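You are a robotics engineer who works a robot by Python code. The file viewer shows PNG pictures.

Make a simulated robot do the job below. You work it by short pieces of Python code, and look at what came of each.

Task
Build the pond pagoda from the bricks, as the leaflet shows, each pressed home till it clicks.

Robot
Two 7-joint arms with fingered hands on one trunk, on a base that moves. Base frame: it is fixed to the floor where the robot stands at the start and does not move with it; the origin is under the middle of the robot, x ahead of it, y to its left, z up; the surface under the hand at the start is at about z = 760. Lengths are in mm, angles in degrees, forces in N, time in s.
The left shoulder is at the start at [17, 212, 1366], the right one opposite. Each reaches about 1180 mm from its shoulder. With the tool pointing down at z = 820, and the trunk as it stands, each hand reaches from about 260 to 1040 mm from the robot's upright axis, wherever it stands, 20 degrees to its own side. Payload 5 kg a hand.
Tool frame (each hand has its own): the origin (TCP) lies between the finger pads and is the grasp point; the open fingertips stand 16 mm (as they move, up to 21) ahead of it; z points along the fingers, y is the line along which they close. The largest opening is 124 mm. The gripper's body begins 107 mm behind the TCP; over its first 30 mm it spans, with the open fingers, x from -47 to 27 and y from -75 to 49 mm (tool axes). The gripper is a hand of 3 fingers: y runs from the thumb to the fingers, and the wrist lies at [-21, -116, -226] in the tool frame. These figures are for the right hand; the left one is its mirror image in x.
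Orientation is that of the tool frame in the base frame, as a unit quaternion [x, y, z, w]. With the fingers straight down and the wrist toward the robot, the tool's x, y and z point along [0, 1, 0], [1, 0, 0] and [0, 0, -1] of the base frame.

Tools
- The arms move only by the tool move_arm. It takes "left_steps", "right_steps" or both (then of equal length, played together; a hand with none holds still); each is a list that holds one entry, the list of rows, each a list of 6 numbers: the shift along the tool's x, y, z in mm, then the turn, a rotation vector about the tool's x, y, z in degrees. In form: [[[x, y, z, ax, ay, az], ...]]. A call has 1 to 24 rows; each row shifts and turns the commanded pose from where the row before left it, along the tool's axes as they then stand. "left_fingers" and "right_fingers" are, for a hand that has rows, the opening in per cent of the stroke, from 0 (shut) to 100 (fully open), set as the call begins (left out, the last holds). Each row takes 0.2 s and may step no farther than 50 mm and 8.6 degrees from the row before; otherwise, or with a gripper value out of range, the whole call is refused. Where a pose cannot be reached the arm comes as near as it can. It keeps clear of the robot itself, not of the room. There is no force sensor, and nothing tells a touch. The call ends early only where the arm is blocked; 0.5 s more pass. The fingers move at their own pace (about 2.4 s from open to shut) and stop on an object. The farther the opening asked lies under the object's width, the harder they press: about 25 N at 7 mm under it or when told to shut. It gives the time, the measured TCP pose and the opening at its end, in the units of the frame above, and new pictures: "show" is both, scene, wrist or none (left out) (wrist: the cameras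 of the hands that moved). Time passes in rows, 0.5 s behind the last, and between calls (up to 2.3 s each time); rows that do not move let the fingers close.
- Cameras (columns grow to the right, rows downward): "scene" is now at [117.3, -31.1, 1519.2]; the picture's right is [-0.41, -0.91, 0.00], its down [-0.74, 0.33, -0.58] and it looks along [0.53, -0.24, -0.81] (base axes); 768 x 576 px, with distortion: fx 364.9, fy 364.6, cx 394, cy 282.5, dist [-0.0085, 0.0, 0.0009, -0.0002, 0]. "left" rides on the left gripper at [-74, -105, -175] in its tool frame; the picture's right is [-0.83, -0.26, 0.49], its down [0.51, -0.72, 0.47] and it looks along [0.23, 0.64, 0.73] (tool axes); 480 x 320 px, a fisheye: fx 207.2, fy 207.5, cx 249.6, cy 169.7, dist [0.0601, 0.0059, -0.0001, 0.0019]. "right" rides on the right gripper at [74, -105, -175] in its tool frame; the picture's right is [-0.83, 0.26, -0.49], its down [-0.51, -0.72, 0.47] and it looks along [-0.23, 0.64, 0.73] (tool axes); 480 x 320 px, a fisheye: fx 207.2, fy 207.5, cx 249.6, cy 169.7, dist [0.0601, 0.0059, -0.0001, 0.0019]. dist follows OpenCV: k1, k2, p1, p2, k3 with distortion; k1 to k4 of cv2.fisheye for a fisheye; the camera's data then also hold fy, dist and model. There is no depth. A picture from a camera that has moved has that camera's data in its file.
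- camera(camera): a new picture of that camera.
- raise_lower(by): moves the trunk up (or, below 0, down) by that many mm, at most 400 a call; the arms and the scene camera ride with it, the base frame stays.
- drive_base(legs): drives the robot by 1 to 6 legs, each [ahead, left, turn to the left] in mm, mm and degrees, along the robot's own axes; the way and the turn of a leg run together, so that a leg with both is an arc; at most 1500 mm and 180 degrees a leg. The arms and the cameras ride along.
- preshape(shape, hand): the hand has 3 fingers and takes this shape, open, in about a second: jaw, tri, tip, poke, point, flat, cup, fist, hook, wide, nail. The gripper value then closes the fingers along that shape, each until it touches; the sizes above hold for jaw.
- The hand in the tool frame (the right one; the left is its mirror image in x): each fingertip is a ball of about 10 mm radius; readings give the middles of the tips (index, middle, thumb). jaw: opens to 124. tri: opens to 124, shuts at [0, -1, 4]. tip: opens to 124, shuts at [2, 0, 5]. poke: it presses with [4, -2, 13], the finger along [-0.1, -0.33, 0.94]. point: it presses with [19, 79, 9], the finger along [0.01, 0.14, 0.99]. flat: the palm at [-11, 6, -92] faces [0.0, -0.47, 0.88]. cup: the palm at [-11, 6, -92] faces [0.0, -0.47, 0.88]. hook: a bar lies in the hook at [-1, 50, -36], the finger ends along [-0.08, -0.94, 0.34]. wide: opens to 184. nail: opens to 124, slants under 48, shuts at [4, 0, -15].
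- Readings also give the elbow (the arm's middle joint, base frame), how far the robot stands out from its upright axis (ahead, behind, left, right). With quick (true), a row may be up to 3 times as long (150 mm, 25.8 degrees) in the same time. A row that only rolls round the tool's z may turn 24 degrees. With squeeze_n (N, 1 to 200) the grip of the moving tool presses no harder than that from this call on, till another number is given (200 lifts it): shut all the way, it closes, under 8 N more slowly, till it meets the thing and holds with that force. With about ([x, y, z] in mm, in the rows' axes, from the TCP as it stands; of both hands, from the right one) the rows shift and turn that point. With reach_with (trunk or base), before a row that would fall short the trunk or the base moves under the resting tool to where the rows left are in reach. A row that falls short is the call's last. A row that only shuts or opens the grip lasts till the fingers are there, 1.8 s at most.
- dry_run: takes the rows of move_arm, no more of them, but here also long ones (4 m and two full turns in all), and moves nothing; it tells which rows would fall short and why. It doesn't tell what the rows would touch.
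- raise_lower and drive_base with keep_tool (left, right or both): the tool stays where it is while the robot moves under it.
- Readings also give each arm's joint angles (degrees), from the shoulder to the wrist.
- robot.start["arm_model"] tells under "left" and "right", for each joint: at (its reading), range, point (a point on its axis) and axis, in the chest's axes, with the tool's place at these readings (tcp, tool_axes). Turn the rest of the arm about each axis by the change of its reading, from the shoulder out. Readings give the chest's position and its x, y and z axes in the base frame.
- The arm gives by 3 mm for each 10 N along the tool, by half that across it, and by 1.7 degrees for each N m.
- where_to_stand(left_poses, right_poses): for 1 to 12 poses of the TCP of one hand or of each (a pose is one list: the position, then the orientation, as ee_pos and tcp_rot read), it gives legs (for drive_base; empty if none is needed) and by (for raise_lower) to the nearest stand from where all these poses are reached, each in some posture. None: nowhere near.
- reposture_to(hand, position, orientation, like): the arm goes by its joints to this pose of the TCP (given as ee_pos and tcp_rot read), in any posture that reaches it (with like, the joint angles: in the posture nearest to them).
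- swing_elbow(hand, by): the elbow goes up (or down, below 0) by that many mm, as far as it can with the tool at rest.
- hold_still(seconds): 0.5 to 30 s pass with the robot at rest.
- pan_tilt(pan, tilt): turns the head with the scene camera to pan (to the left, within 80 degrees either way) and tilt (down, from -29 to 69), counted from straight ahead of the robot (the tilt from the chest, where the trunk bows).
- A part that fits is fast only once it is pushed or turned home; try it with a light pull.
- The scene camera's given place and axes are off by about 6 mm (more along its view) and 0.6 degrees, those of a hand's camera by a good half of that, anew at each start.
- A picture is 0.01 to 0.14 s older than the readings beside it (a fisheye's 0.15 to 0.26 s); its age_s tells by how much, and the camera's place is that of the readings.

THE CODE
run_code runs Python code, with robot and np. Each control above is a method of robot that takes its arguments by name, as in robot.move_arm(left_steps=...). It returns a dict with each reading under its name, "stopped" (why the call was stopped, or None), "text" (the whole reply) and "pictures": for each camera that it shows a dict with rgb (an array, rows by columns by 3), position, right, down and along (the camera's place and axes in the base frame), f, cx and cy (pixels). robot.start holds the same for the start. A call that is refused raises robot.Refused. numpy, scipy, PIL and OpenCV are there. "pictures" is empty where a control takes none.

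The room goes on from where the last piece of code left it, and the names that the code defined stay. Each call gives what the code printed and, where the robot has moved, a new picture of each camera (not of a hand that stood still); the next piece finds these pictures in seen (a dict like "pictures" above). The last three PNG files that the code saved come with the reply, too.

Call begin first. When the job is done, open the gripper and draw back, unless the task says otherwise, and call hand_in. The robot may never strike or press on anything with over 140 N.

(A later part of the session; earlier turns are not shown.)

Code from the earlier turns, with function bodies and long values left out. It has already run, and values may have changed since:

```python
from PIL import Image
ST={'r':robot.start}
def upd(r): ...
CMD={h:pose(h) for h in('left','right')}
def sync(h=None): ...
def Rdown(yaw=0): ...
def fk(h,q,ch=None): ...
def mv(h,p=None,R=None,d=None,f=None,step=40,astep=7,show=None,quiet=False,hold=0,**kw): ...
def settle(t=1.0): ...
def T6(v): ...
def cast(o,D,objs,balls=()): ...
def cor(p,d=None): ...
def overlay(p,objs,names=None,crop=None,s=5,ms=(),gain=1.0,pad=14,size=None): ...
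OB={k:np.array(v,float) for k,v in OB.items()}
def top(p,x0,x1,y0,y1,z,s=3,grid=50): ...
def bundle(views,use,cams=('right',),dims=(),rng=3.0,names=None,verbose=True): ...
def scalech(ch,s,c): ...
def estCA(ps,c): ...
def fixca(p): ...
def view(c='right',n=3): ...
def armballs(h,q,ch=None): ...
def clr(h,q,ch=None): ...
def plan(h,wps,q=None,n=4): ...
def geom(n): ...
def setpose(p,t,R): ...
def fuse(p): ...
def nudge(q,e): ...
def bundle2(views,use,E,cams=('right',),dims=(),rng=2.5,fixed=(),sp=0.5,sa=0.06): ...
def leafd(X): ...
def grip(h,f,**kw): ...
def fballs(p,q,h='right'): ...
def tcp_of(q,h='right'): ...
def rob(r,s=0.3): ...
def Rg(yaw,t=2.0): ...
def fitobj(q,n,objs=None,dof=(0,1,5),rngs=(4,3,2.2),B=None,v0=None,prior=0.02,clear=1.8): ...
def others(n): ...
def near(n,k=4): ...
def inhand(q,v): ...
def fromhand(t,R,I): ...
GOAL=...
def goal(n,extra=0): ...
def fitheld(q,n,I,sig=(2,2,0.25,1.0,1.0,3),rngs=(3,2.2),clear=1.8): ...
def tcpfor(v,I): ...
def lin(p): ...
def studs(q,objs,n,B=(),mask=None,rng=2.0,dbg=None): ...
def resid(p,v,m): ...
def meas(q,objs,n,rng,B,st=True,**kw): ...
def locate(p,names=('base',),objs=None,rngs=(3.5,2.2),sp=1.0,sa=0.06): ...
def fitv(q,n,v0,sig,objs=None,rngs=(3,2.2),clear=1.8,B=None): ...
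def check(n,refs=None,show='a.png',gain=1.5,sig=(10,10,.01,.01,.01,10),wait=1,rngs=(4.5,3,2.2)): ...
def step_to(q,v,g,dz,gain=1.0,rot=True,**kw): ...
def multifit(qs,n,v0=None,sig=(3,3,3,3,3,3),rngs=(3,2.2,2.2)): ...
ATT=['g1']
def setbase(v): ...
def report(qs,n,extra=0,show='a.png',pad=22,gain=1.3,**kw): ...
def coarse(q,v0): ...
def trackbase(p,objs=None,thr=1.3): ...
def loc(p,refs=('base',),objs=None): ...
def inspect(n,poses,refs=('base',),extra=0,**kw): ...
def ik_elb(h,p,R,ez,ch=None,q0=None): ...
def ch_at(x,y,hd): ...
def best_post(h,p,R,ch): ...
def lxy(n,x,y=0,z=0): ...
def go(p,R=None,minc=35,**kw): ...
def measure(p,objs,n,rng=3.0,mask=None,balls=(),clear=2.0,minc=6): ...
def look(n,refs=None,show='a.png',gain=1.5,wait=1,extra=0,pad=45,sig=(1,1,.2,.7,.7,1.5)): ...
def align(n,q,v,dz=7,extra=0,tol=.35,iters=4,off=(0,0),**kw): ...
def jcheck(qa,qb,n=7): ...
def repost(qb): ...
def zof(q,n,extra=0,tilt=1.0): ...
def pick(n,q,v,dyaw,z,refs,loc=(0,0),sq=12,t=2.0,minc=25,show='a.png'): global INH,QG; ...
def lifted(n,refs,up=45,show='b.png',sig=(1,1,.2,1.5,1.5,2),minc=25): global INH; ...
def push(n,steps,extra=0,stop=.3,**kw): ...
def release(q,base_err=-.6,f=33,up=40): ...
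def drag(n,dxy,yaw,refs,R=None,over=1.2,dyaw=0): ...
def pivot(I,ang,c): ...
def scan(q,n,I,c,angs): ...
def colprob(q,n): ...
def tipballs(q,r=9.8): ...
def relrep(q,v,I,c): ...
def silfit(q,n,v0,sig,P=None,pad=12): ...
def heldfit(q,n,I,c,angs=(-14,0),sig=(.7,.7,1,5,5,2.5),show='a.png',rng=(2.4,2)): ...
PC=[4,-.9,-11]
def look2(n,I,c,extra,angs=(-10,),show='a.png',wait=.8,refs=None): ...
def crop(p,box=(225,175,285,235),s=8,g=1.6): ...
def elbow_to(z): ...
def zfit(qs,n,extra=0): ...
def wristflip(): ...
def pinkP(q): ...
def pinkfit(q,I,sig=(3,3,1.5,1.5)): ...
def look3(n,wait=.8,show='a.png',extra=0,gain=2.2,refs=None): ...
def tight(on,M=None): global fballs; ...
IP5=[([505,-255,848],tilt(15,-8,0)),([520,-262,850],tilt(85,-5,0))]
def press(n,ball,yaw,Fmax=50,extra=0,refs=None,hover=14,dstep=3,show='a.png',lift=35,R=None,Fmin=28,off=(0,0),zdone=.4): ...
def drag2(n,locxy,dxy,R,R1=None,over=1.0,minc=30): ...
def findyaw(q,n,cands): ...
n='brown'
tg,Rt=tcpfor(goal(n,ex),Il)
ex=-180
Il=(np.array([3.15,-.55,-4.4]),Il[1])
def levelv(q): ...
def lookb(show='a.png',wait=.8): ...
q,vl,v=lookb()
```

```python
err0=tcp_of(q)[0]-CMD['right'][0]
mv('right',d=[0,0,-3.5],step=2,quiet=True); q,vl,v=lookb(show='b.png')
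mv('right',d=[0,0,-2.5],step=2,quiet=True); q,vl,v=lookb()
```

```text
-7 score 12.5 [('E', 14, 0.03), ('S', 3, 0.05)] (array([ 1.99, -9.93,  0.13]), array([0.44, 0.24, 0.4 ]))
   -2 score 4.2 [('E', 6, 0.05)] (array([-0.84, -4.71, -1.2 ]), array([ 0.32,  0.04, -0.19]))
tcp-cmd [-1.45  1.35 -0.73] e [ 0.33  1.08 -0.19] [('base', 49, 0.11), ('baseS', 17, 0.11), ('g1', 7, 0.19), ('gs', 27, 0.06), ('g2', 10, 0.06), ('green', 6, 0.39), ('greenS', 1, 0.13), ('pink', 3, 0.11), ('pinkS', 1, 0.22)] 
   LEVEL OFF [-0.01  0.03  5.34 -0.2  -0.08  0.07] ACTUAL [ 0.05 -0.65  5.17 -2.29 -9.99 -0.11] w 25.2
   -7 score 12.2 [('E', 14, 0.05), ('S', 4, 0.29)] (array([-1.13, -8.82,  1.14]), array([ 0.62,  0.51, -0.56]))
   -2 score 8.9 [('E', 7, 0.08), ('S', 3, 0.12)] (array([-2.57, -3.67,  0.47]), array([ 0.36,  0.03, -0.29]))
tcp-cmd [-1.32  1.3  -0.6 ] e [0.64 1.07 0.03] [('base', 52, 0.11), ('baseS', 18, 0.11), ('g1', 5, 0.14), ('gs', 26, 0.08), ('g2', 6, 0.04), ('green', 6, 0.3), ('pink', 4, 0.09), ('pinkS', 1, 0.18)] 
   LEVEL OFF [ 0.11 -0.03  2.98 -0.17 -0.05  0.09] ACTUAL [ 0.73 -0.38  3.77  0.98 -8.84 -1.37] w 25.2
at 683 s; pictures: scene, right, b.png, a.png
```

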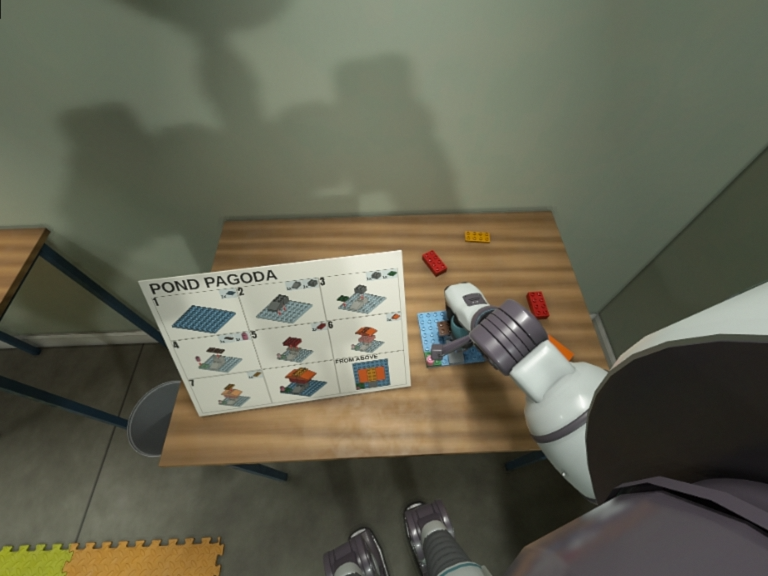

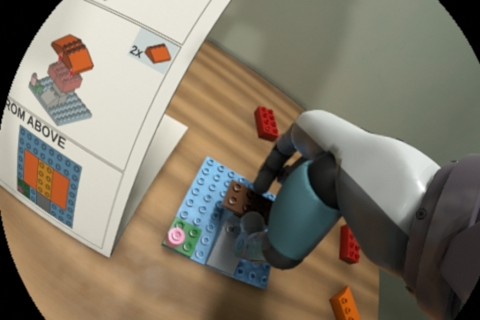

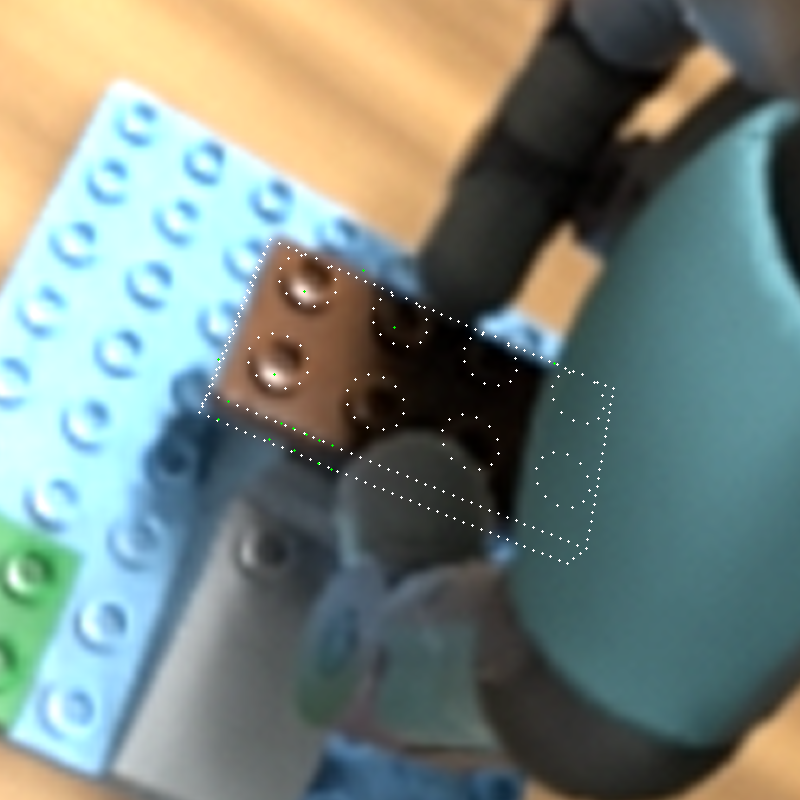

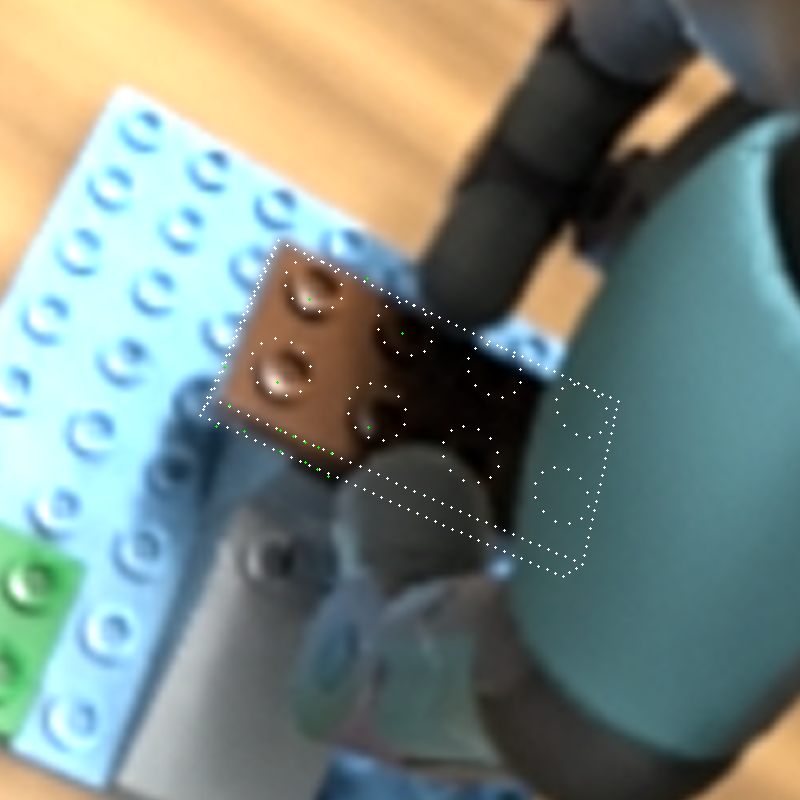

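```python
pa=q
mv('right',d=[0,0,-2.2],step=2,quiet=True); q,vl,v=lookb()
Image.fromarray(np.hstack([crop(pa,(212,165,282,235),s=8,g=2.5),crop(q,(212,165,282,235),s=8,g=2.5)])).save('b.png'); print(q['r']['right_fingertips'])
```

```text
-7 score 11.7 [('E', 15, 0.09), ('S', 3, 0.07)] (array([ 0.8 , -6.38,  2.05]), array([ 0.24,  0.52, -0.17]))
   -2 score 13.5 [('E', 14, 0.09), ('S', 4, 0.16)] (array([ 0.92, -6.1 ,  2.06]), array([ 0.26,  0.42, -0.04]))
tcp-cmd [-1.48  1.26  0.87] e [0.21 0.63 0.02] [('base', 51, 0.1), ('baseS', 18, 0.1), ('g1', 4, 0.14), ('gs', 27, 0.07), ('g2', 7, 0.07), ('green', 6, 0.35), ('greenS', 1, 0.1), ('pink', 4, 0.13), ('pinkS', 1, 0.18)] 
   LEVEL OFF [-0.04 -0.05  2.24 -0.11 -0.18 -0.03] ACTUAL [ 0.25 -0.48  2.41 -0.99 -6.24 -2.2 ] w 25.6
[[5.0, 21.7, -14.2], [-12.6, -4.1, -68.9], [2.7, -24.5, -16.9]]
at 684 s; pictures: scene, a.png, b.png
```

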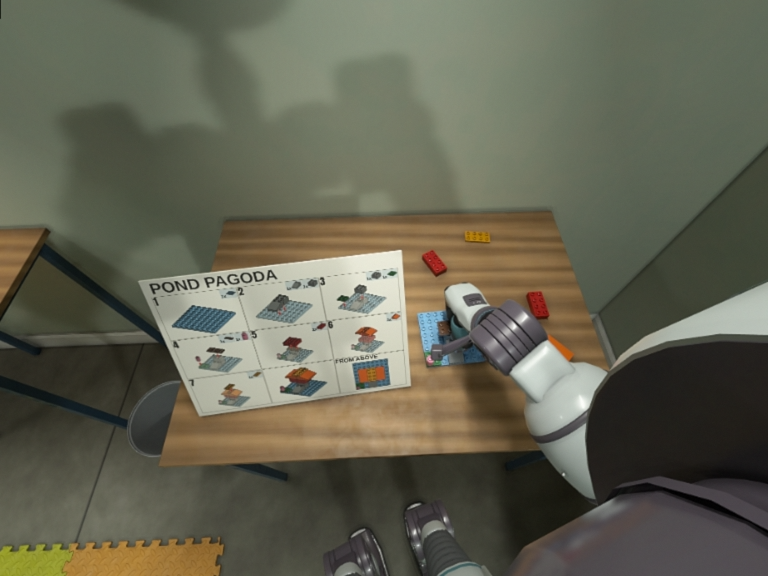

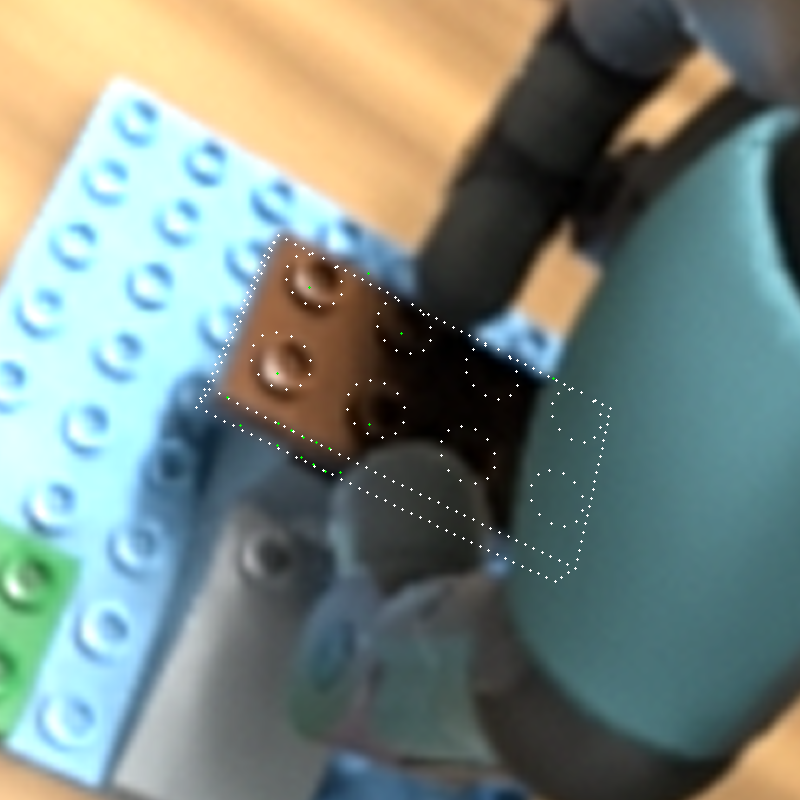

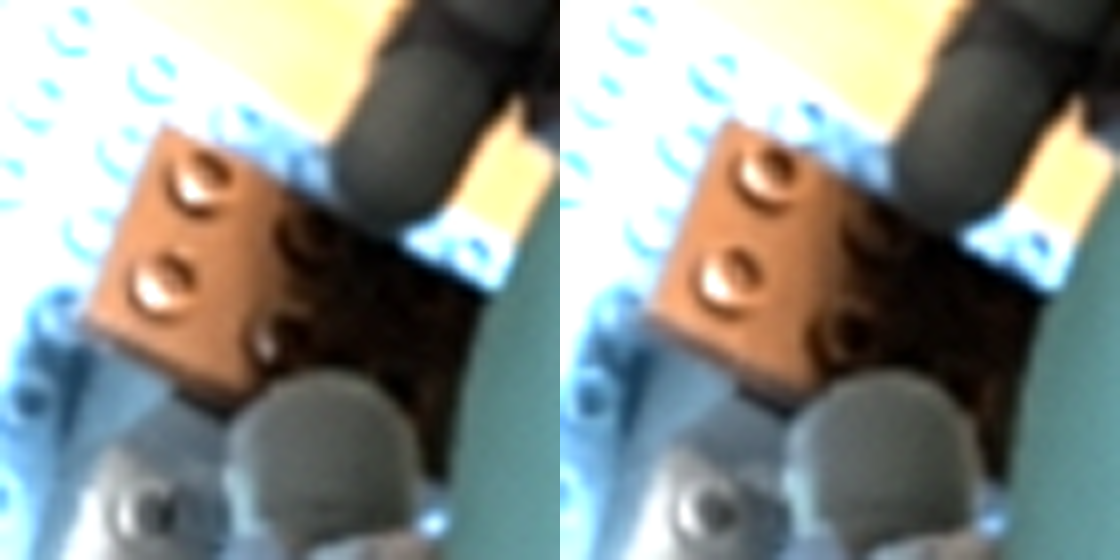

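```python
mv('right',d=[0,0,1.5],step=1.5,quiet=True,hold=2)
r=grip('right',29); r=settle(.5); print(r['right_width'])
mv('right',d=[0,0,8],step=2,quiet=True); mv('right',d=[0,0,17],step=6,quiet=True)
OB[n]=goal(n,ex)+[0,0,2.5,0,0,0]
settle(.8); p=view(); trackbase(p,thr=2.2); q=locate(p,['base']+ATT)
v,ms,st=fitv(q,n,OB[n],(1,1,1,3,3,3)); print(v-goal(n,ex),st,q['e'])
Image.fromarray(overlay(q,{**OB,n:v},[n],size=800,pad=25,ms=ms,gain=1.8)).save('a.png')
```

```text
36.1
[0.52 0.16 2.91 1.71 0.32 1.42] [('E', 8, 0.06), ('S', 2, 0.08)] [ 0.39  0.05  0.31  0.01 -0.01 -0.  ]
at 690 s; pictures: scene, right, a.png
```

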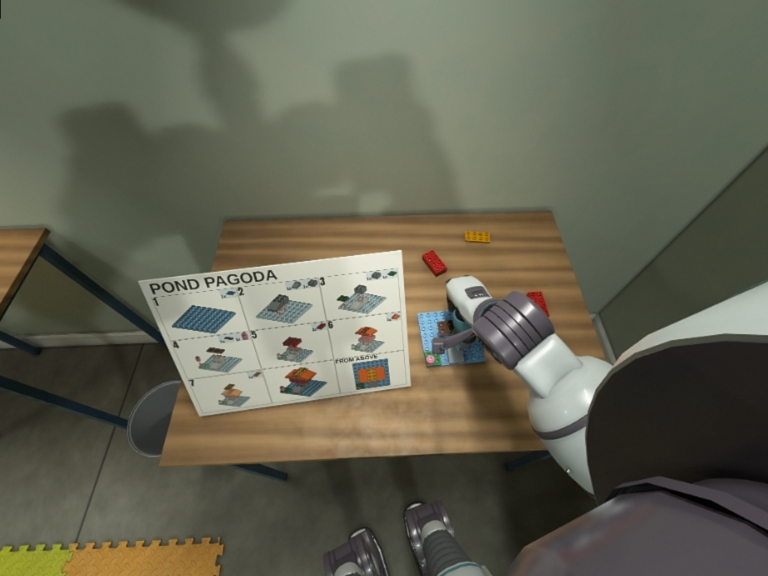

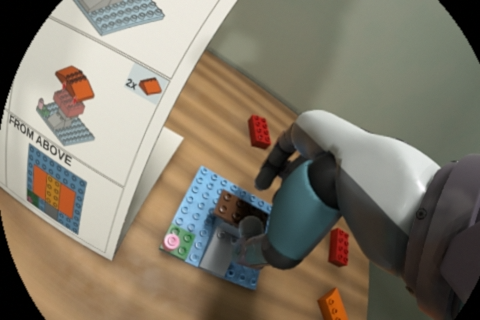

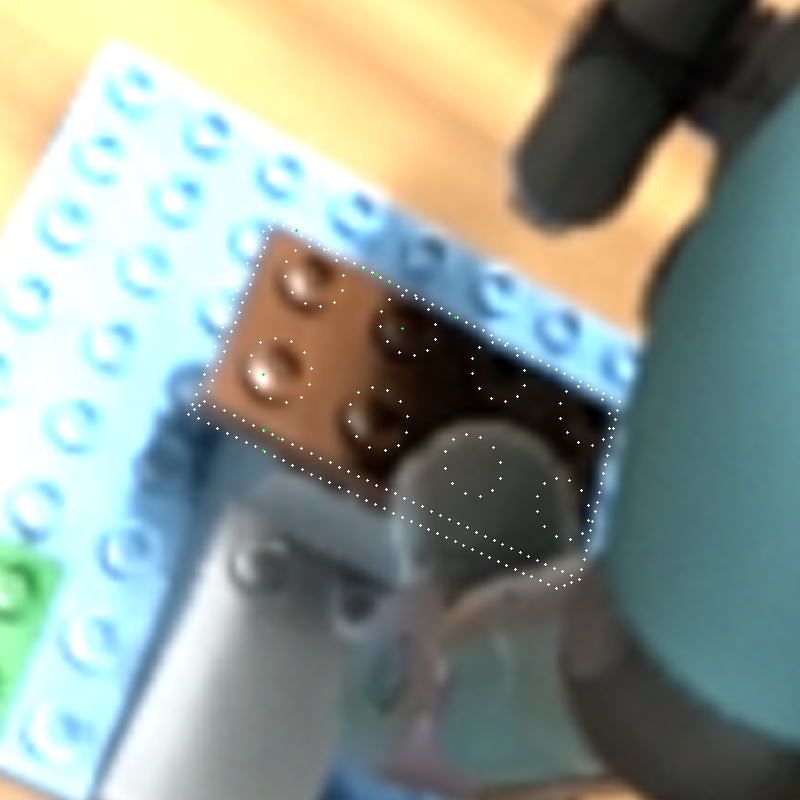

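```python
go([530,-250,845],Rg(15),step=10,quiet=True)
go([545,-275,865],Rg(60),step=15,astep=5)
r=upd(robot.preshape(shape='poke',hand='right')); r=grip('right',0,squeeze_n=25); r=settle(.5); print(r['right_fingertips'])
IP6=[([510,-262,862],IP5[0][1]),([530,-268,862],IP5[1][1])]
plan('right',IP6)
qs,vs=inspect(n,IP6,refs=['base'],extra=ex); zfit(qs,n,ex)
```

```text
(97, 'hand', 'wall', 274, 'table', 195) [86.6, -589.4, 994.7]
right at [ 544.1 -274.7  863.8] err [-0.9  0.3 -1.2] aerr [-0.11 -0.03 -0.13] w 36.1 j [-22.7, 67.0, 1.8, 130.2, 56.9, -40.2, -5.6]
    (96, 'fing', 'wall', 191, 'table', 266) [237.0, -733.5, 1190.7]
[[5.0, 0.9, 3.4], [-12.7, -3.9, -55.6], [8.5, -4.1, -49.4]]
[ 510. -262.  862.] q [-26.  26.   6. 142.   8. -62.  25.] e 0.0 elb [  16. -572.  998.] end (107, 'fing', 'wall', 295, 'table', 203) worst (98, 'fing')
[ 530. -268.  862.] q [-16.  70.  -3. 125.  87. -43. -47.] e 0.0 elb [ 268. -732. 1200.] end (63, 'fing', 'wall', 193, 'table', 259) worst (63, 'fing')
[(array([ 0.35,  0.6 , -0.26]), [('base', 37, 0.09), ('baseS', 25, 0.14)]), (array([0.02, 0.93, 0.36]), [('base', 45, 0.09), ('baseS', 27, 0.15)])]
brown off goal [ 0.1   0.48  1.63  1.84 -0.81  0.33] [(8, 0.44), (8, 0.13), (4, 0.36), (8, 0.14)]
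   brown z over home 1.78 [(6, 0.26), (8, 0.33)]
   brown z over home 2.48 [(2, 0.41), (8, 0.14)]
at 703 s; pictures: scene, right, a.png
```

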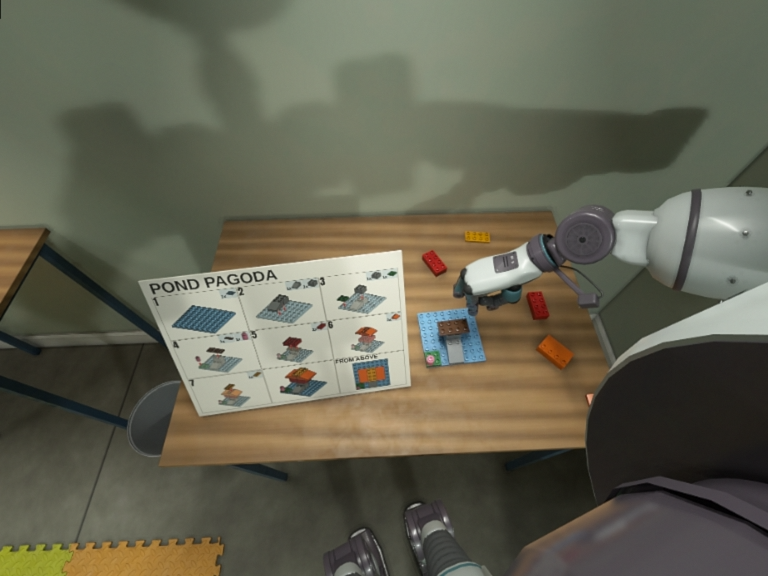

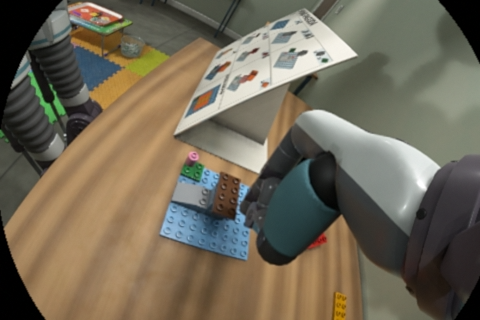

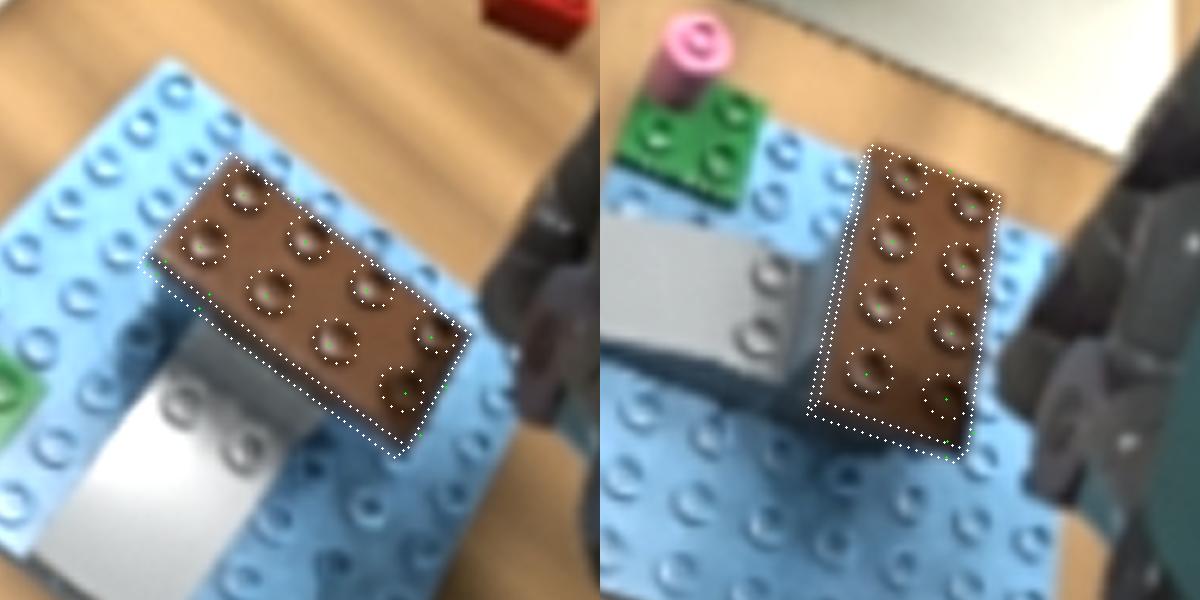

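```python
OB[n]=goal(n,ex)+[0,0,2.1,0,0,0]
go([518,-238,858],Rdown(50),step=12,astep=5)
elbow_to(1050)
h=press(n,[0,0,6.4+9],50,Fmax=45,extra=ex,Fmin=30)
```

```text
right at [ 517.9 -237.7  857.2] err [-0.1  0.3 -0.8] aerr [-0.07  0.15 -0.5 ] w 0.1 j [-16.4, 61.6, -7.1, 135.5, 36.9, -49.4, 16.0]
    (59, 'fing', 'wall', 212, 'table', 265) [232.9, -713.2, 1145.3]
elbow [-17.9, 46.9, 1.3, 135.2, 40.8, -59.2, 0.7] [161.1, -662.7, 1060.4] [-0.6  0.2 -1. ]
(57, 'fing', 'wall', 267, 'table', 222)
aim err [ 0.66 -0.64  0.45] e [ 0.84  1.   -0.58] [('base', 41, 0.12), ('baseS', 21, 0.22), ('g1', 3, 0.17), ('gs', 27, 0.12), ('gsS', 2, 0.56), ('g2', 4, 0.12), ('green', 13, 0.02), ('greenS', 2, 0.17), ('pink', 5, 0.28), ('pinkS', 1, 0.08)]
(array([-0.02,  0.03,  3.58,  0.35, -0.13,  0.06]), [('E', 7, 0.07), ('S', 1, 0.42)])
lat [0.54 1.  ] finger over home 3.06 F 7 part [ 3.5  -0.01 -0.05] [('E', 7, 0.04)] e [1.14 2.35]
lat [0.5  1.59] finger over home 1.48 F 11 part [ 0.54  0.09 -0.4 ] [('E', 7, 0.06), ('S', 1, 0.32)] e [1.52 2.61]
lat [1.13 1.65] finger over home 0.11 F 17 part [ 0.62  0.09 -0.05] [('E', 6, 0.04)] e [0.48 3.04]
lat [1.89 1.36] finger over home -2.04 F 20 part [ 1.51 -0.1  -0.14] [('E', 4, 0.5), ('S', 1, 0.11)] e [0.7  0.66]
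lat [ 1.11 -0.81] finger over home -5.37 F 18 part [ 1.4  -0.08  0.13] [('E', 3, 0.47), ('S', 1, 0.29)] e [-0.07 -0.07]
lat [ 1.58 -0.5 ] finger over home -5.98 F 26 part [ 0.68 -0.23  0.35] [('E', 6, 0.43), ('S', 1, 0.13)] e [ 0.26 -0.14]
lat [3.05 0.55] finger over home -6.12 F 36 part [ 1.72 -0.49  0.2 ] [('E', 7, 0.28), ('S', 1, 0.08)] e [ 0.42 -0.61]
at 721 s; pictures: scene, right, a.png
```

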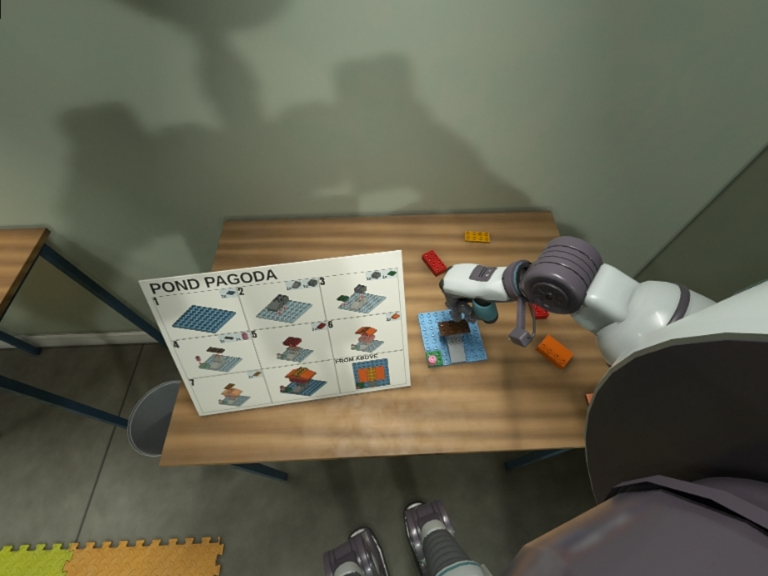

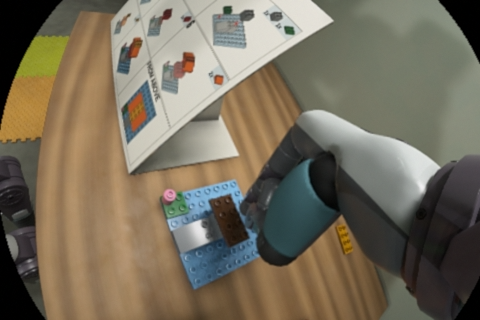

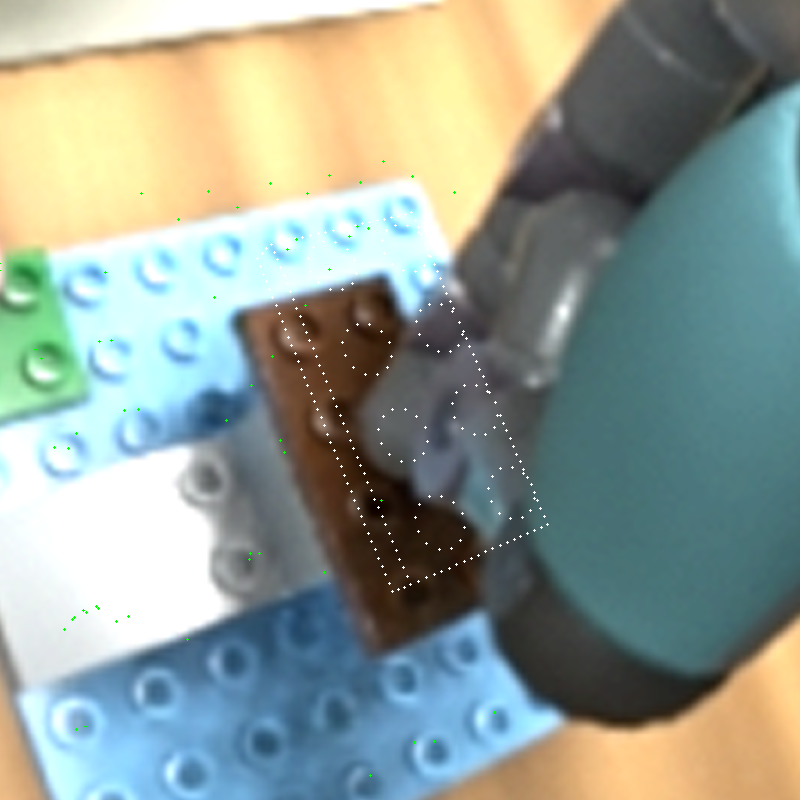

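```python
print(ST['r']['right_fingertips'])
OB[n]=goal(n,ex); ATT.append(n)
settle(.5); p=view(); trackbase(p); trackbase(p); print(OB['base'])
qs,vs=inspect(n,IP6,refs=['base'],extra=ex); zfit(qs,n,ex)
```

```text
[[3.6, 0.9, 3.9], [-12.7, -3.9, -55.6], [8.2, -5.1, -49.9]]
   plate moved [-0.21 -2.79  1.8 ] (np.int64(16), 22)
[ 512.96 -231.12  761.51    0.      0.      6.14]
[(array([-0.11,  0.53, -0.49]), [('base', 36, 0.13), ('baseS', 26, 0.2)]), (array([0.06, 0.9 , 0.24]), [('base', 44, 0.09), ('baseS', 27, 0.19)])]
brown off goal [ 0.01 -0.06  0.    1.68  0.6   0.31] [(15, 0.12), (7, 0.26), (8, 0.15), (8, 0.32)]
   brown z over home -1.2 [(20, 0.22), (7, 0.22)]
   brown z over home -0.48 [(12, 0.21), (8, 0.24)]
at 728 s; pictures: scene, right, a.png
```

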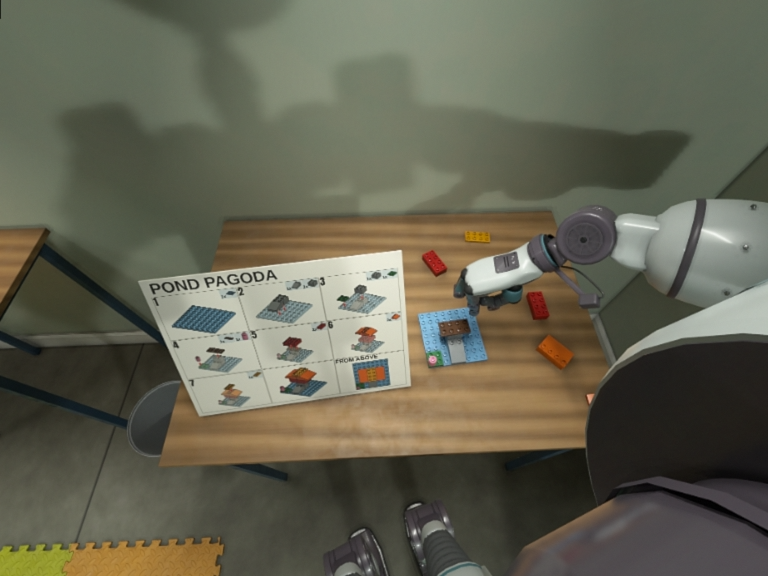

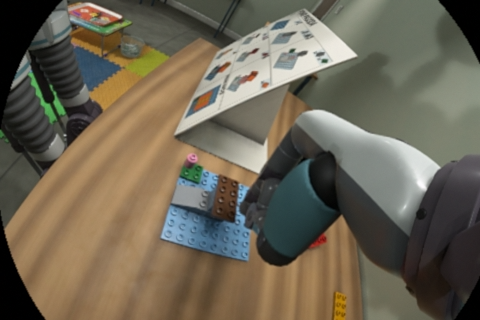

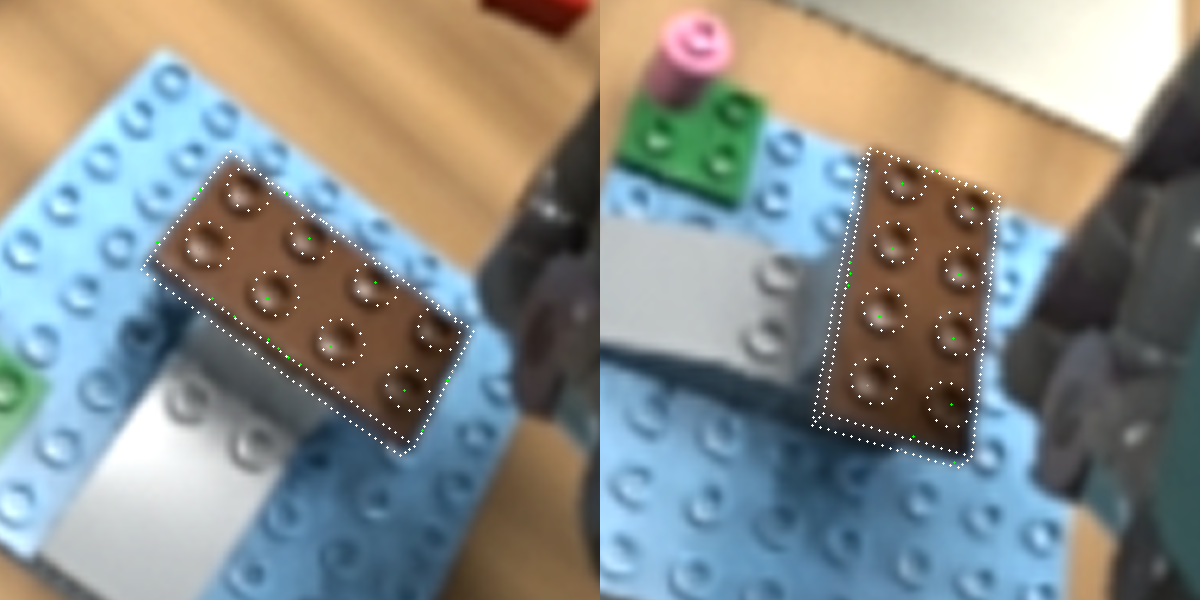

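```python
GOAL['r1'],GOAL['r2']=GOAL['r2'],GOAL['r1']; print(GOAL['r1'],GOAL['r2'])
go([560,-300,880],Rg(50),step=20,astep=6)
elbow_to(1060)
r=ST['r']; x0,y0,h0=r['robot x, y, heading']; print(x0,y0,h0)
for s in np.linspace(0,1,5):
    ch=ch_at(x0+(-8-x0)*s,y0+(-145-y0)*s,h0*(1-s))
    print(s,clr('left',r['left_joint angles'],ch),fk('left',r['left_joint angles'],ch)[0].round(),clr('right',r['right_joint angles'],ch),fk('right',r['right_joint angles'],ch)[0].round())
ch=ch_at(-8,-145,0)
for nm,P_,R_ in(('r1',[707,-212,780],Rg(28)),('r2',[582,-438,780],Rg(2)),('o1',[468,-449,780],Rg(42)),('o2',[343,-511,780],Rg(0)),('o2b',[343,-511,780],Rg(90)),('yel',[790,-334,755],Rg(-7)),('top',[513,-231,900],Rg(6)),('top96',[513,-231,900],Rg(96)),('top96l',[513,-231,845],Rg(96))):
    for ez in (1050,1150):
        q_,e,pts=ik_elb('right',np.array(P_,float),R_,ez,ch); print(nm,ez,q_.round(),round(e,1),pts[3].round(),clr('right',q_,ch))
```

```text
(0, -16, 51.199999999999996, 0) (0, 16, 51.199999999999996, 0)
right at [ 558.1 -300.4  880.5] err [-1.9 -0.4  0.5] aerr [ 0.36  0.11 -0.23] w 0.1 j [-28.7, 64.3, 10.8, 131.5, 52.1, -42.6, 3.9]
    (130, 'fing', 'wall', 188, 'table', 284) [209.5, -736.7, 1186.5]
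elbow [-21.1, 45.6, 15.3, 131.8, 54.7, -59.3, -11.8] [139.0, -671.6, 1069.2] [-1.3 -0.6  0.8]
68.3 -100.6 19.5
0.0 (325, 'thumb', 'wall', 648, 'table', None) [179. 519. 959.] (128, 'fing', 'wall', 254, 'table', 255) [ 559. -301.  891.]
0.25 (287, 'fing', 'wall', 611, 'table', None) [213. 496. 959.] (169, 'fing', 'wall', 240, 'table', 255) [ 521. -353.  891.]
0.5 (243, 'fing', 'wall', 576, 'table', None) [245. 469. 959.] (215, 'fing', 'wall', 229, 'table', 255) [ 480. -403.  891.]
0.75 (196, 'fing', 'wall', 543, 'table', None) [275. 437. 959.] (266, 'fing', 'wall', 222, 'table', 270) [ 436. -451.  891.]
1.0 (148, 'fing', 'wall', 512, 'table', None) [304. 402. 959.] (318, 'fing', 'wall', 220, 'table', 290) [ 388. -497.  891.]
r1 1050 [ 49.  32. -60.  89.  34. -50.  24.] 0.0 [ 283. -586. 1050.] (65, 'cam', 'wall', 100, 'table', 180)
r1 1150 [ 67.  37. -88.  89.  36. -40.  44.] 0.0 [ 347. -615. 1150.] (65, 'cam', 'wall', 100, 'table', 183)
r2 1050 [ 20.  49. -34. 109.  20. -56.  43.] 0.0 [  92. -706. 1050.] (222, 'cam', 'wall', 219, 'table', 180)
r2 1150 [ 42.  60. -66. 109.  19. -50.  65.] 0.0 [ 161. -755. 1150.] (222, 'cam', 'wall', 170, 'table', 183)
o1 1050 [ -0.  50. -12. 114.  57. -50. -21.] 0.0 [ -17. -716. 1050.] (261, 'fing', 'wall', 209, 'table', 180)
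o1 1150 [ 13.  65. -36. 114.  57. -34.  -7.] 0.0 [  45. -782. 1150.] (261, 'fing', 'wall', 143, 'table', 183)
o2 1050 [-29.  37.   7. 129.  19. -51.  23.] 0.0 [-206. -648. 1050.] (359, 'fing', 'wall', 277, 'table', 183)
o2 1150 [-30.  58.  -5. 129.   7. -46.  53.] 0.0 [-129. -763. 1150.] (359, 'fing', 'wall', 162, 'table', 183)
o2b 1050 [-10.  47.   3. 111.  84. -80. -82.] 0.0 [ -70. -708. 1050.] (291, 'fing', 'wall', 217, 'table', 180)
o2b 1150 [ -7.  64. -12. 111.  95. -61. -82.] 0.0 [ -26. -783. 1150.] (291, 'fing', 'wall', 142, 'table', 183)
yel 1050 [ 50.  30. -55.  77.  18. -57.  53.] 0.0 [ 294. -571. 1050.] (178, 'cam', 'wall', 12, 'table', 158)
yel 1150 [ 68.  35. -88.  77.  27. -50.  74.] 0.0 [ 354. -604. 1150.] (178, 'cam', 'wall', 12, 'table', 158)
top 1050 [ 39.  43. -57. 128.  14. -83.  60.] 0.0 [ 201. -658. 1050.] (82, 'fing', 'wall', 267, 'table', 210)
top 1150 [ 60.  48. -81. 128.  18. -78.  77.] 0.0 [ 273. -691. 1150.] (82, 'fing', 'wall', 234, 'table', 292)
top96 1050 [ 40.  40. -43. 109.  80. -77. -51.] 0.0 [ 222. -644. 1050.] (13, 'fing', 'wall', 281, 'table', 210)
top96 1150 [ 58.  49. -67. 109.  90. -60. -49.] 0.0 [ 268. -695. 1150.] (13, 'fing', 'wall', 230, 'table', 292)
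top96l 1050 [ 40.  41. -48. 105.  80. -71. -55.] 0.0 [ 217. -647. 1050.] (20, 'fing', 'wall', 278, 'table', 210)
top96l 1150 [ 59.  48. -75. 105.  91. -54. -53.] 0.0 [ 274. -690. 1150.] (20, 'fing', 'wall', 235, 'table', 248)
at 731 s; pictures: scene, right
```

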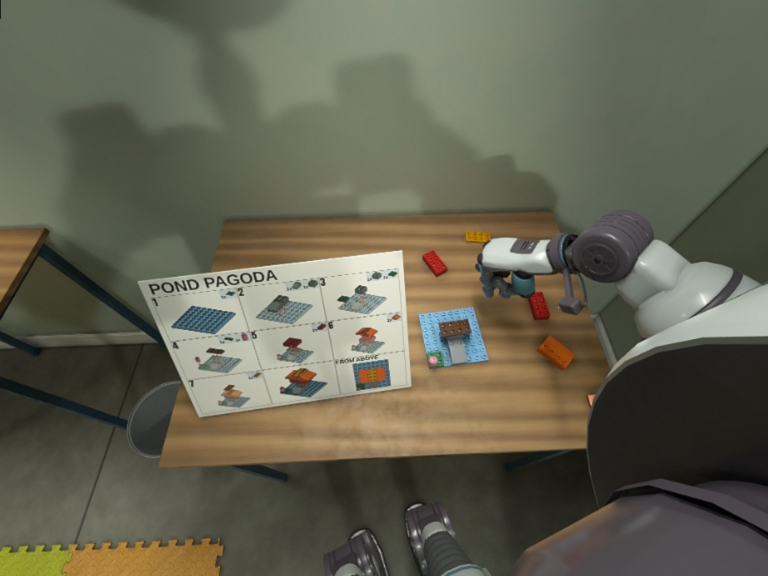

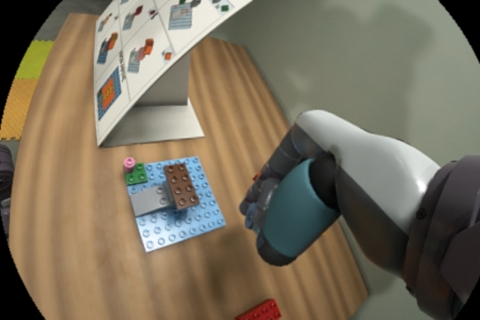

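```python
r=upd(robot.drive_base(legs=[[-86.7,-16.4,0],[0,0,-19.5]])); print(r['text']); sync()
r=upd(robot.pan_tilt(pan=-12,tilt=55))
print(clr('left',r['left_joint angles']),clr('right',r['right_joint angles']))
```

```text
t: 733.8
left_ee_pos: [300.6, 405.5, 949.3]
left_tcp_rot: [0.558, 0.801, 0.178, 0.123]
left_width: 0.0
left_shape: fist
left_fingertips: [[-7.6, -5.6, -68.6], [14.0, -8.0, -69.6], [-26.9, 20.0, -23.1]]
left_joint angles: [-58.0, 36.5, 39.7, 138.0, 1.0, -30.2, 58.1]
left_elbow: [-325.5, 365.8, 1202.2]
right_ee_pos: [390.5, -494.2, 879.5]
right_tcp_rot: [0.495, 0.868, 0.017, 0.007]
right_width: 0.1
right_shape: poke
right_fingertips: [[3.6, 0.9, 3.9], [-12.7, -3.9, -55.6], [8.2, -5.1, -49.9]]
right_joint angles: [-21.1, 45.6, 15.2, 131.8, 54.6, -59.2, -11.8]
right_elbow: [-127.5, -704.6, 1067.7]
trunk travel left (down, up): [-546.0, 17.0]
robot x, y, heading: [-5.1, -144.0, 0.5]
stands out: [452.0, 402.0, 627.0, 654.0]
chest position: [-6.6, -143.6, 1367.7]
chest axes: [[0.982, 0.0075, -0.1889], [-0.0077, 1.0, -0.0002], [0.1889, 0.0016, 0.982]]
head pan, tilt: [-22.1, 58.1]
(150, 'fing', 'wall', 515, 'table', None) (312, 'fing', 'wall', 220, 'table', 283)
at 735 s; pictures: scene, right, left
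```

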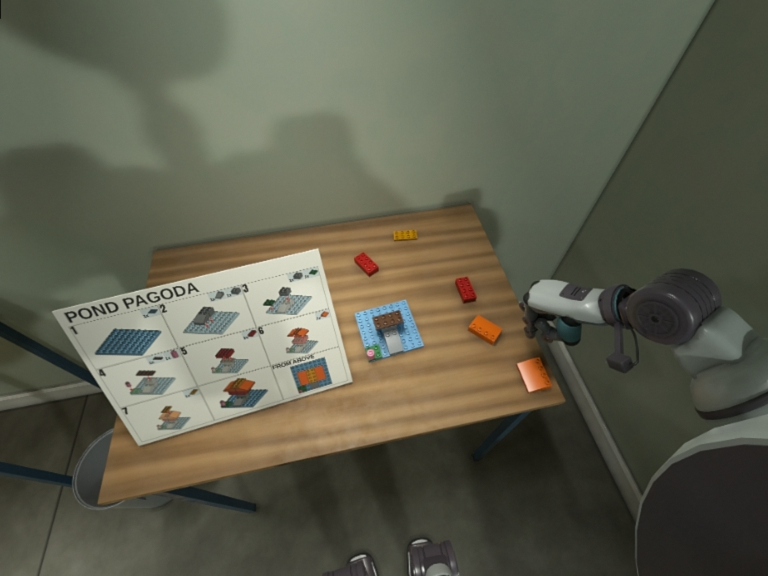

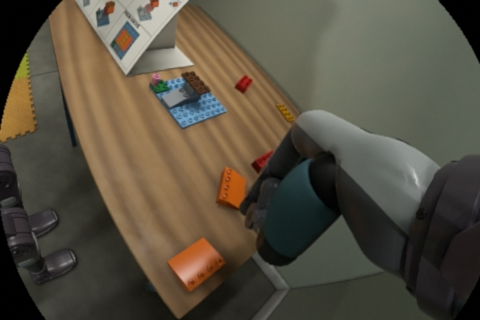

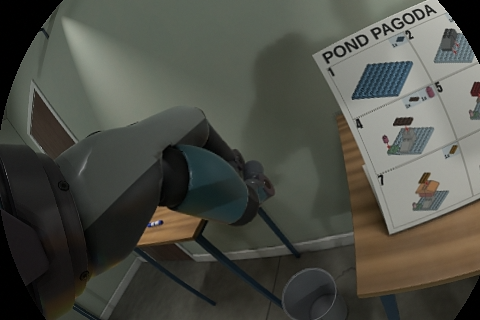

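```python
go([560,-350,880],Rg(28),step=30,quiet=True)
r=upd(robot.preshape(shape='tri',hand='right')); r=grip('right',52); r=settle(.5); print(r['right_width'],r['right_fingertips'])
r=grip('right',66); r=settle(.5); print(r['right_width'],r['right_fingertips'])
p=view(); q=locate(p,['base','r1','r2','g2','brown'],sp=3,sa=.2); print(q['e'],q['stat'])
n='r1'
plan('right',[([707,-225,860],Rg(28)),([707,-212,820],Rg(28)),([707,-212,780],Rg(28))])
```

```text
(193, 'fing', 'wall', 247, 'table', 200) [82.9, -616.5, 967.3]
64.5 [[12.0, 41.6, 4.8], [-12.2, 41.3, 5.1], [0.2, -42.9, 3.6]]
81.0 [[11.2, 49.5, 5.4], [-12.3, 50.6, 4.2], [-0.2, -51.0, 4.3]]
[-1.87  0.25  0.96 -0.05  0.07  0.02] [('base', 46, 0.13), ('baseS', 28, 0.19), ('r1', 16, 0.18), ('r1S', 8, 0.25), ('r2', 6, 0.81), ('g2', 8, 0.09), ('brown', 15, 0.12), ('brownS', 8, 0.3)]
[ 707. -225.  860.] q [ 34.  18. -25.  98.  27. -72.   1.] e 0.0 elb [ 227. -490.  956.] end (68, 'cam', 'wall', 100, 'table', 116) worst (68, 'cam')
[ 707. -212.  820.] q [ 33.  17. -26.  94.  25. -67.  -0.] e 0.0 elb [ 218. -479.  948.] end (58, 'cam', 'wall', 100, 'table', 108) worst (58, 'cam')
[ 707. -212.  780.] q [ 32.  16. -27.  90.  25. -63.  -1.] e 0.0 elb [ 210. -474.  942.] end (65, 'cam', 'wall', 100, 'table', 102) worst (59, 'cam')
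at 742 s; pictures: scene, right
```

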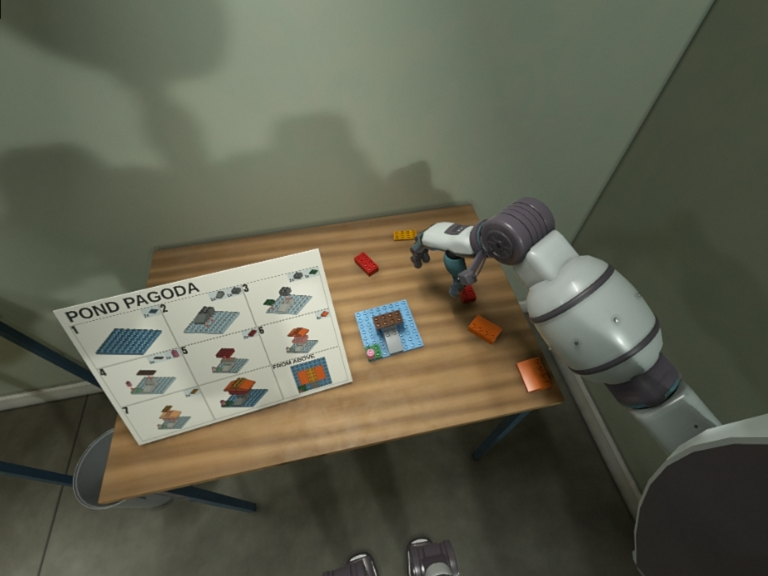

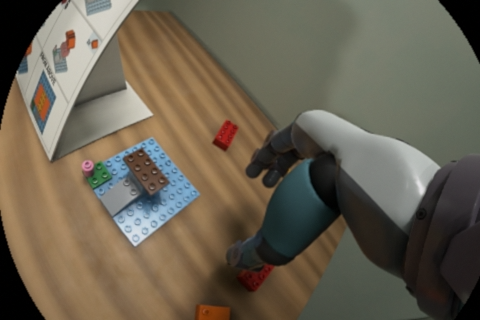

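```python
elbow_to(1030)
go([700,-225,850],Rg(28),step=25,quiet=True)
go([707,-213,815],Rg(28),step=12,quiet=True)
settle(1); p=view(); q=locate(p,['base','r1','g2','brown','green','yel'],sp=3,sa=.1); print(q['e'],q['stat'])
Image.fromarray(overlay(q,OB,['r1','base'],size=900,pad=20,ms=q['ms'],gain=1.3)).save('a.png')
```

```text
elbow [20.0, 44.2, -23.8, 120.4, 38.0, -66.1, 11.5] [108.1, -681.7, 1021.1] [ 0.9 -1.   1.4]
    (68, 'cam', 'wall', 107, 'table', 142) [241.5, -541.7, 982.7]
    (58, 'cam', 'wall', 101, 'table', 134) [236.9, -526.7, 976.7]
[-1.37  0.06  2.19  0.03  0.03 -0.14] [('base', 32, 0.17), ('baseS', 10, 0.23), ('r1', 56, 0.14), ('r1S', 7, 0.26), ('yel', 9, 0.14), ('yelS', 4, 0.64)]
at 747 s; pictures: scene, right, a.png
```

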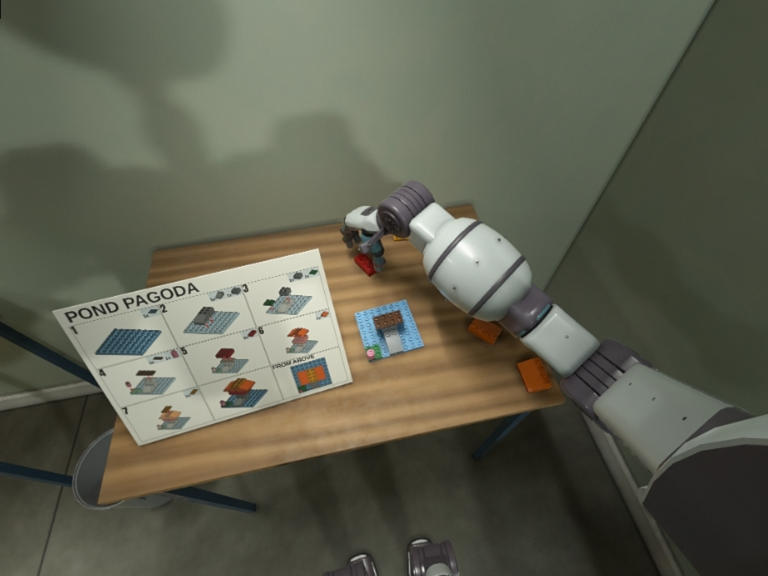

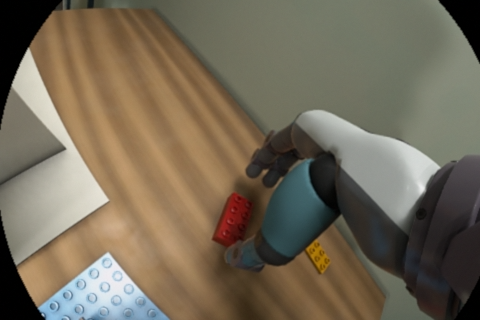

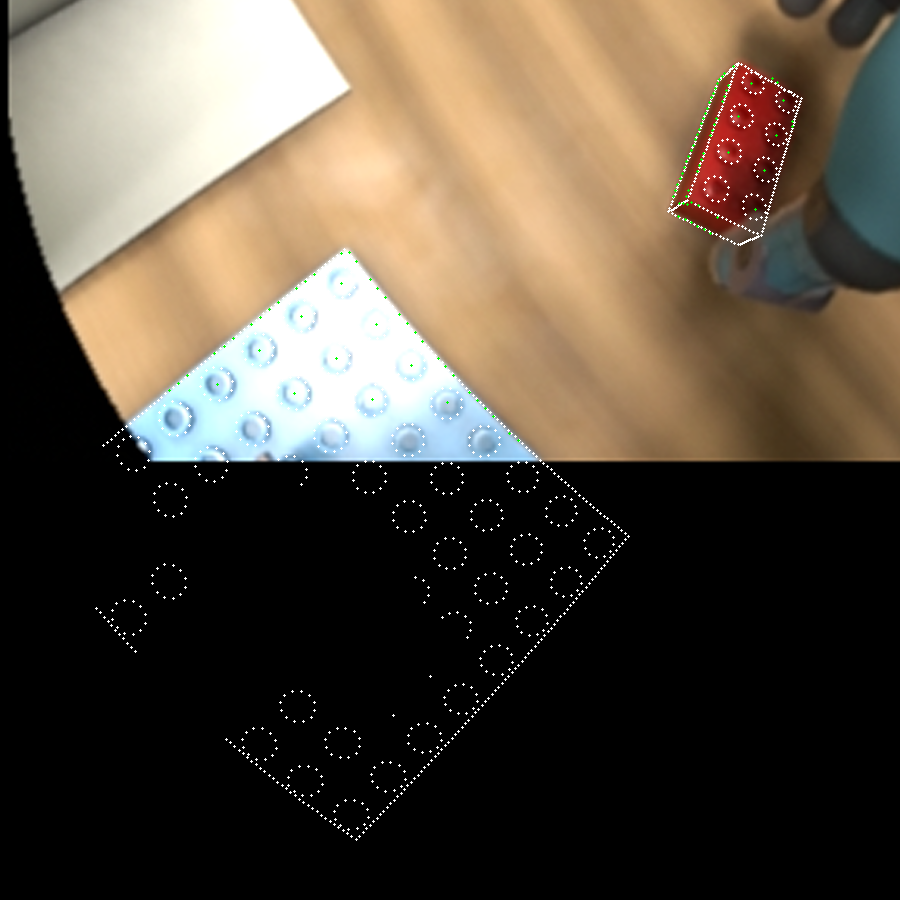

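```python
for k in OB: OB[k]=OB[k]+[1.5,0,0,0,0,0]
RF=['base','yel']
q,v,k=check(n,refs=RF,wait=0,show=None)
q,v=pick(n,q,v,0,780.5,RF,sq=15)
```

```text
tcp [ 706.13 -212.58  817.17] -cmd [-0.87  0.42  2.17] e [-0.13  0.57  0.88] [('base', 33, 0.09), ('baseS', 10, 0.1), ('yel', 9, 0.13), ('yelS', 4, 0.07)] 
   r1 [ 708.01 -211.51  761.51   -0.     -0.     28.19] moved [-0.63  1.09  0.   -0.   -0.    0.07] [('E', 58, 0.08), ('S', 7, 0.14)]
    (65, 'cam', 'wall', 99, 'table', 127) [232.7, -517.8, 968.2]
tcp [ 708.72 -211.29  780.48] -cmd [-0.16  0.63  2.15] e [0.66 0.87 0.12] [('base', 37, 0.09), ('baseS', 7, 0.11), ('yel', 24, 0.09), ('yelS', 5, 0.2)] 
   r1 [ 708.26 -211.53  761.51   -0.     -0.     28.34] moved [ 0.26 -0.03 -0.   -0.   -0.    0.15] [('E', 58, 0.08), ('S', 4, 0.12)]
aim err [ 0.72  0.21 -0.02]
57.1 [[12.5, 37.7, 4.6], [-12.6, 38.3, 4.9], [0.2, -41.0, 2.9]]
tcp [ 708.71 -211.28  780.44] -cmd [-0.16  0.65  2.11] e [0.65 0.88 0.13] [('base', 37, 0.08), ('baseS', 7, 0.12), ('yel', 24, 0.09), ('yelS', 5, 0.18)] 
   r1 [ 708.56 -211.55  761.51   -0.46   -0.74   28.46] moved [ 0.55 -0.04  0.   -0.46 -0.74  0.27] [('E', 51, 0.05), ('S', 3, 0.04)]
in hand [-0.11 -0.89 18.91]
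at 753 s; pictures: scene, right, a.png
```

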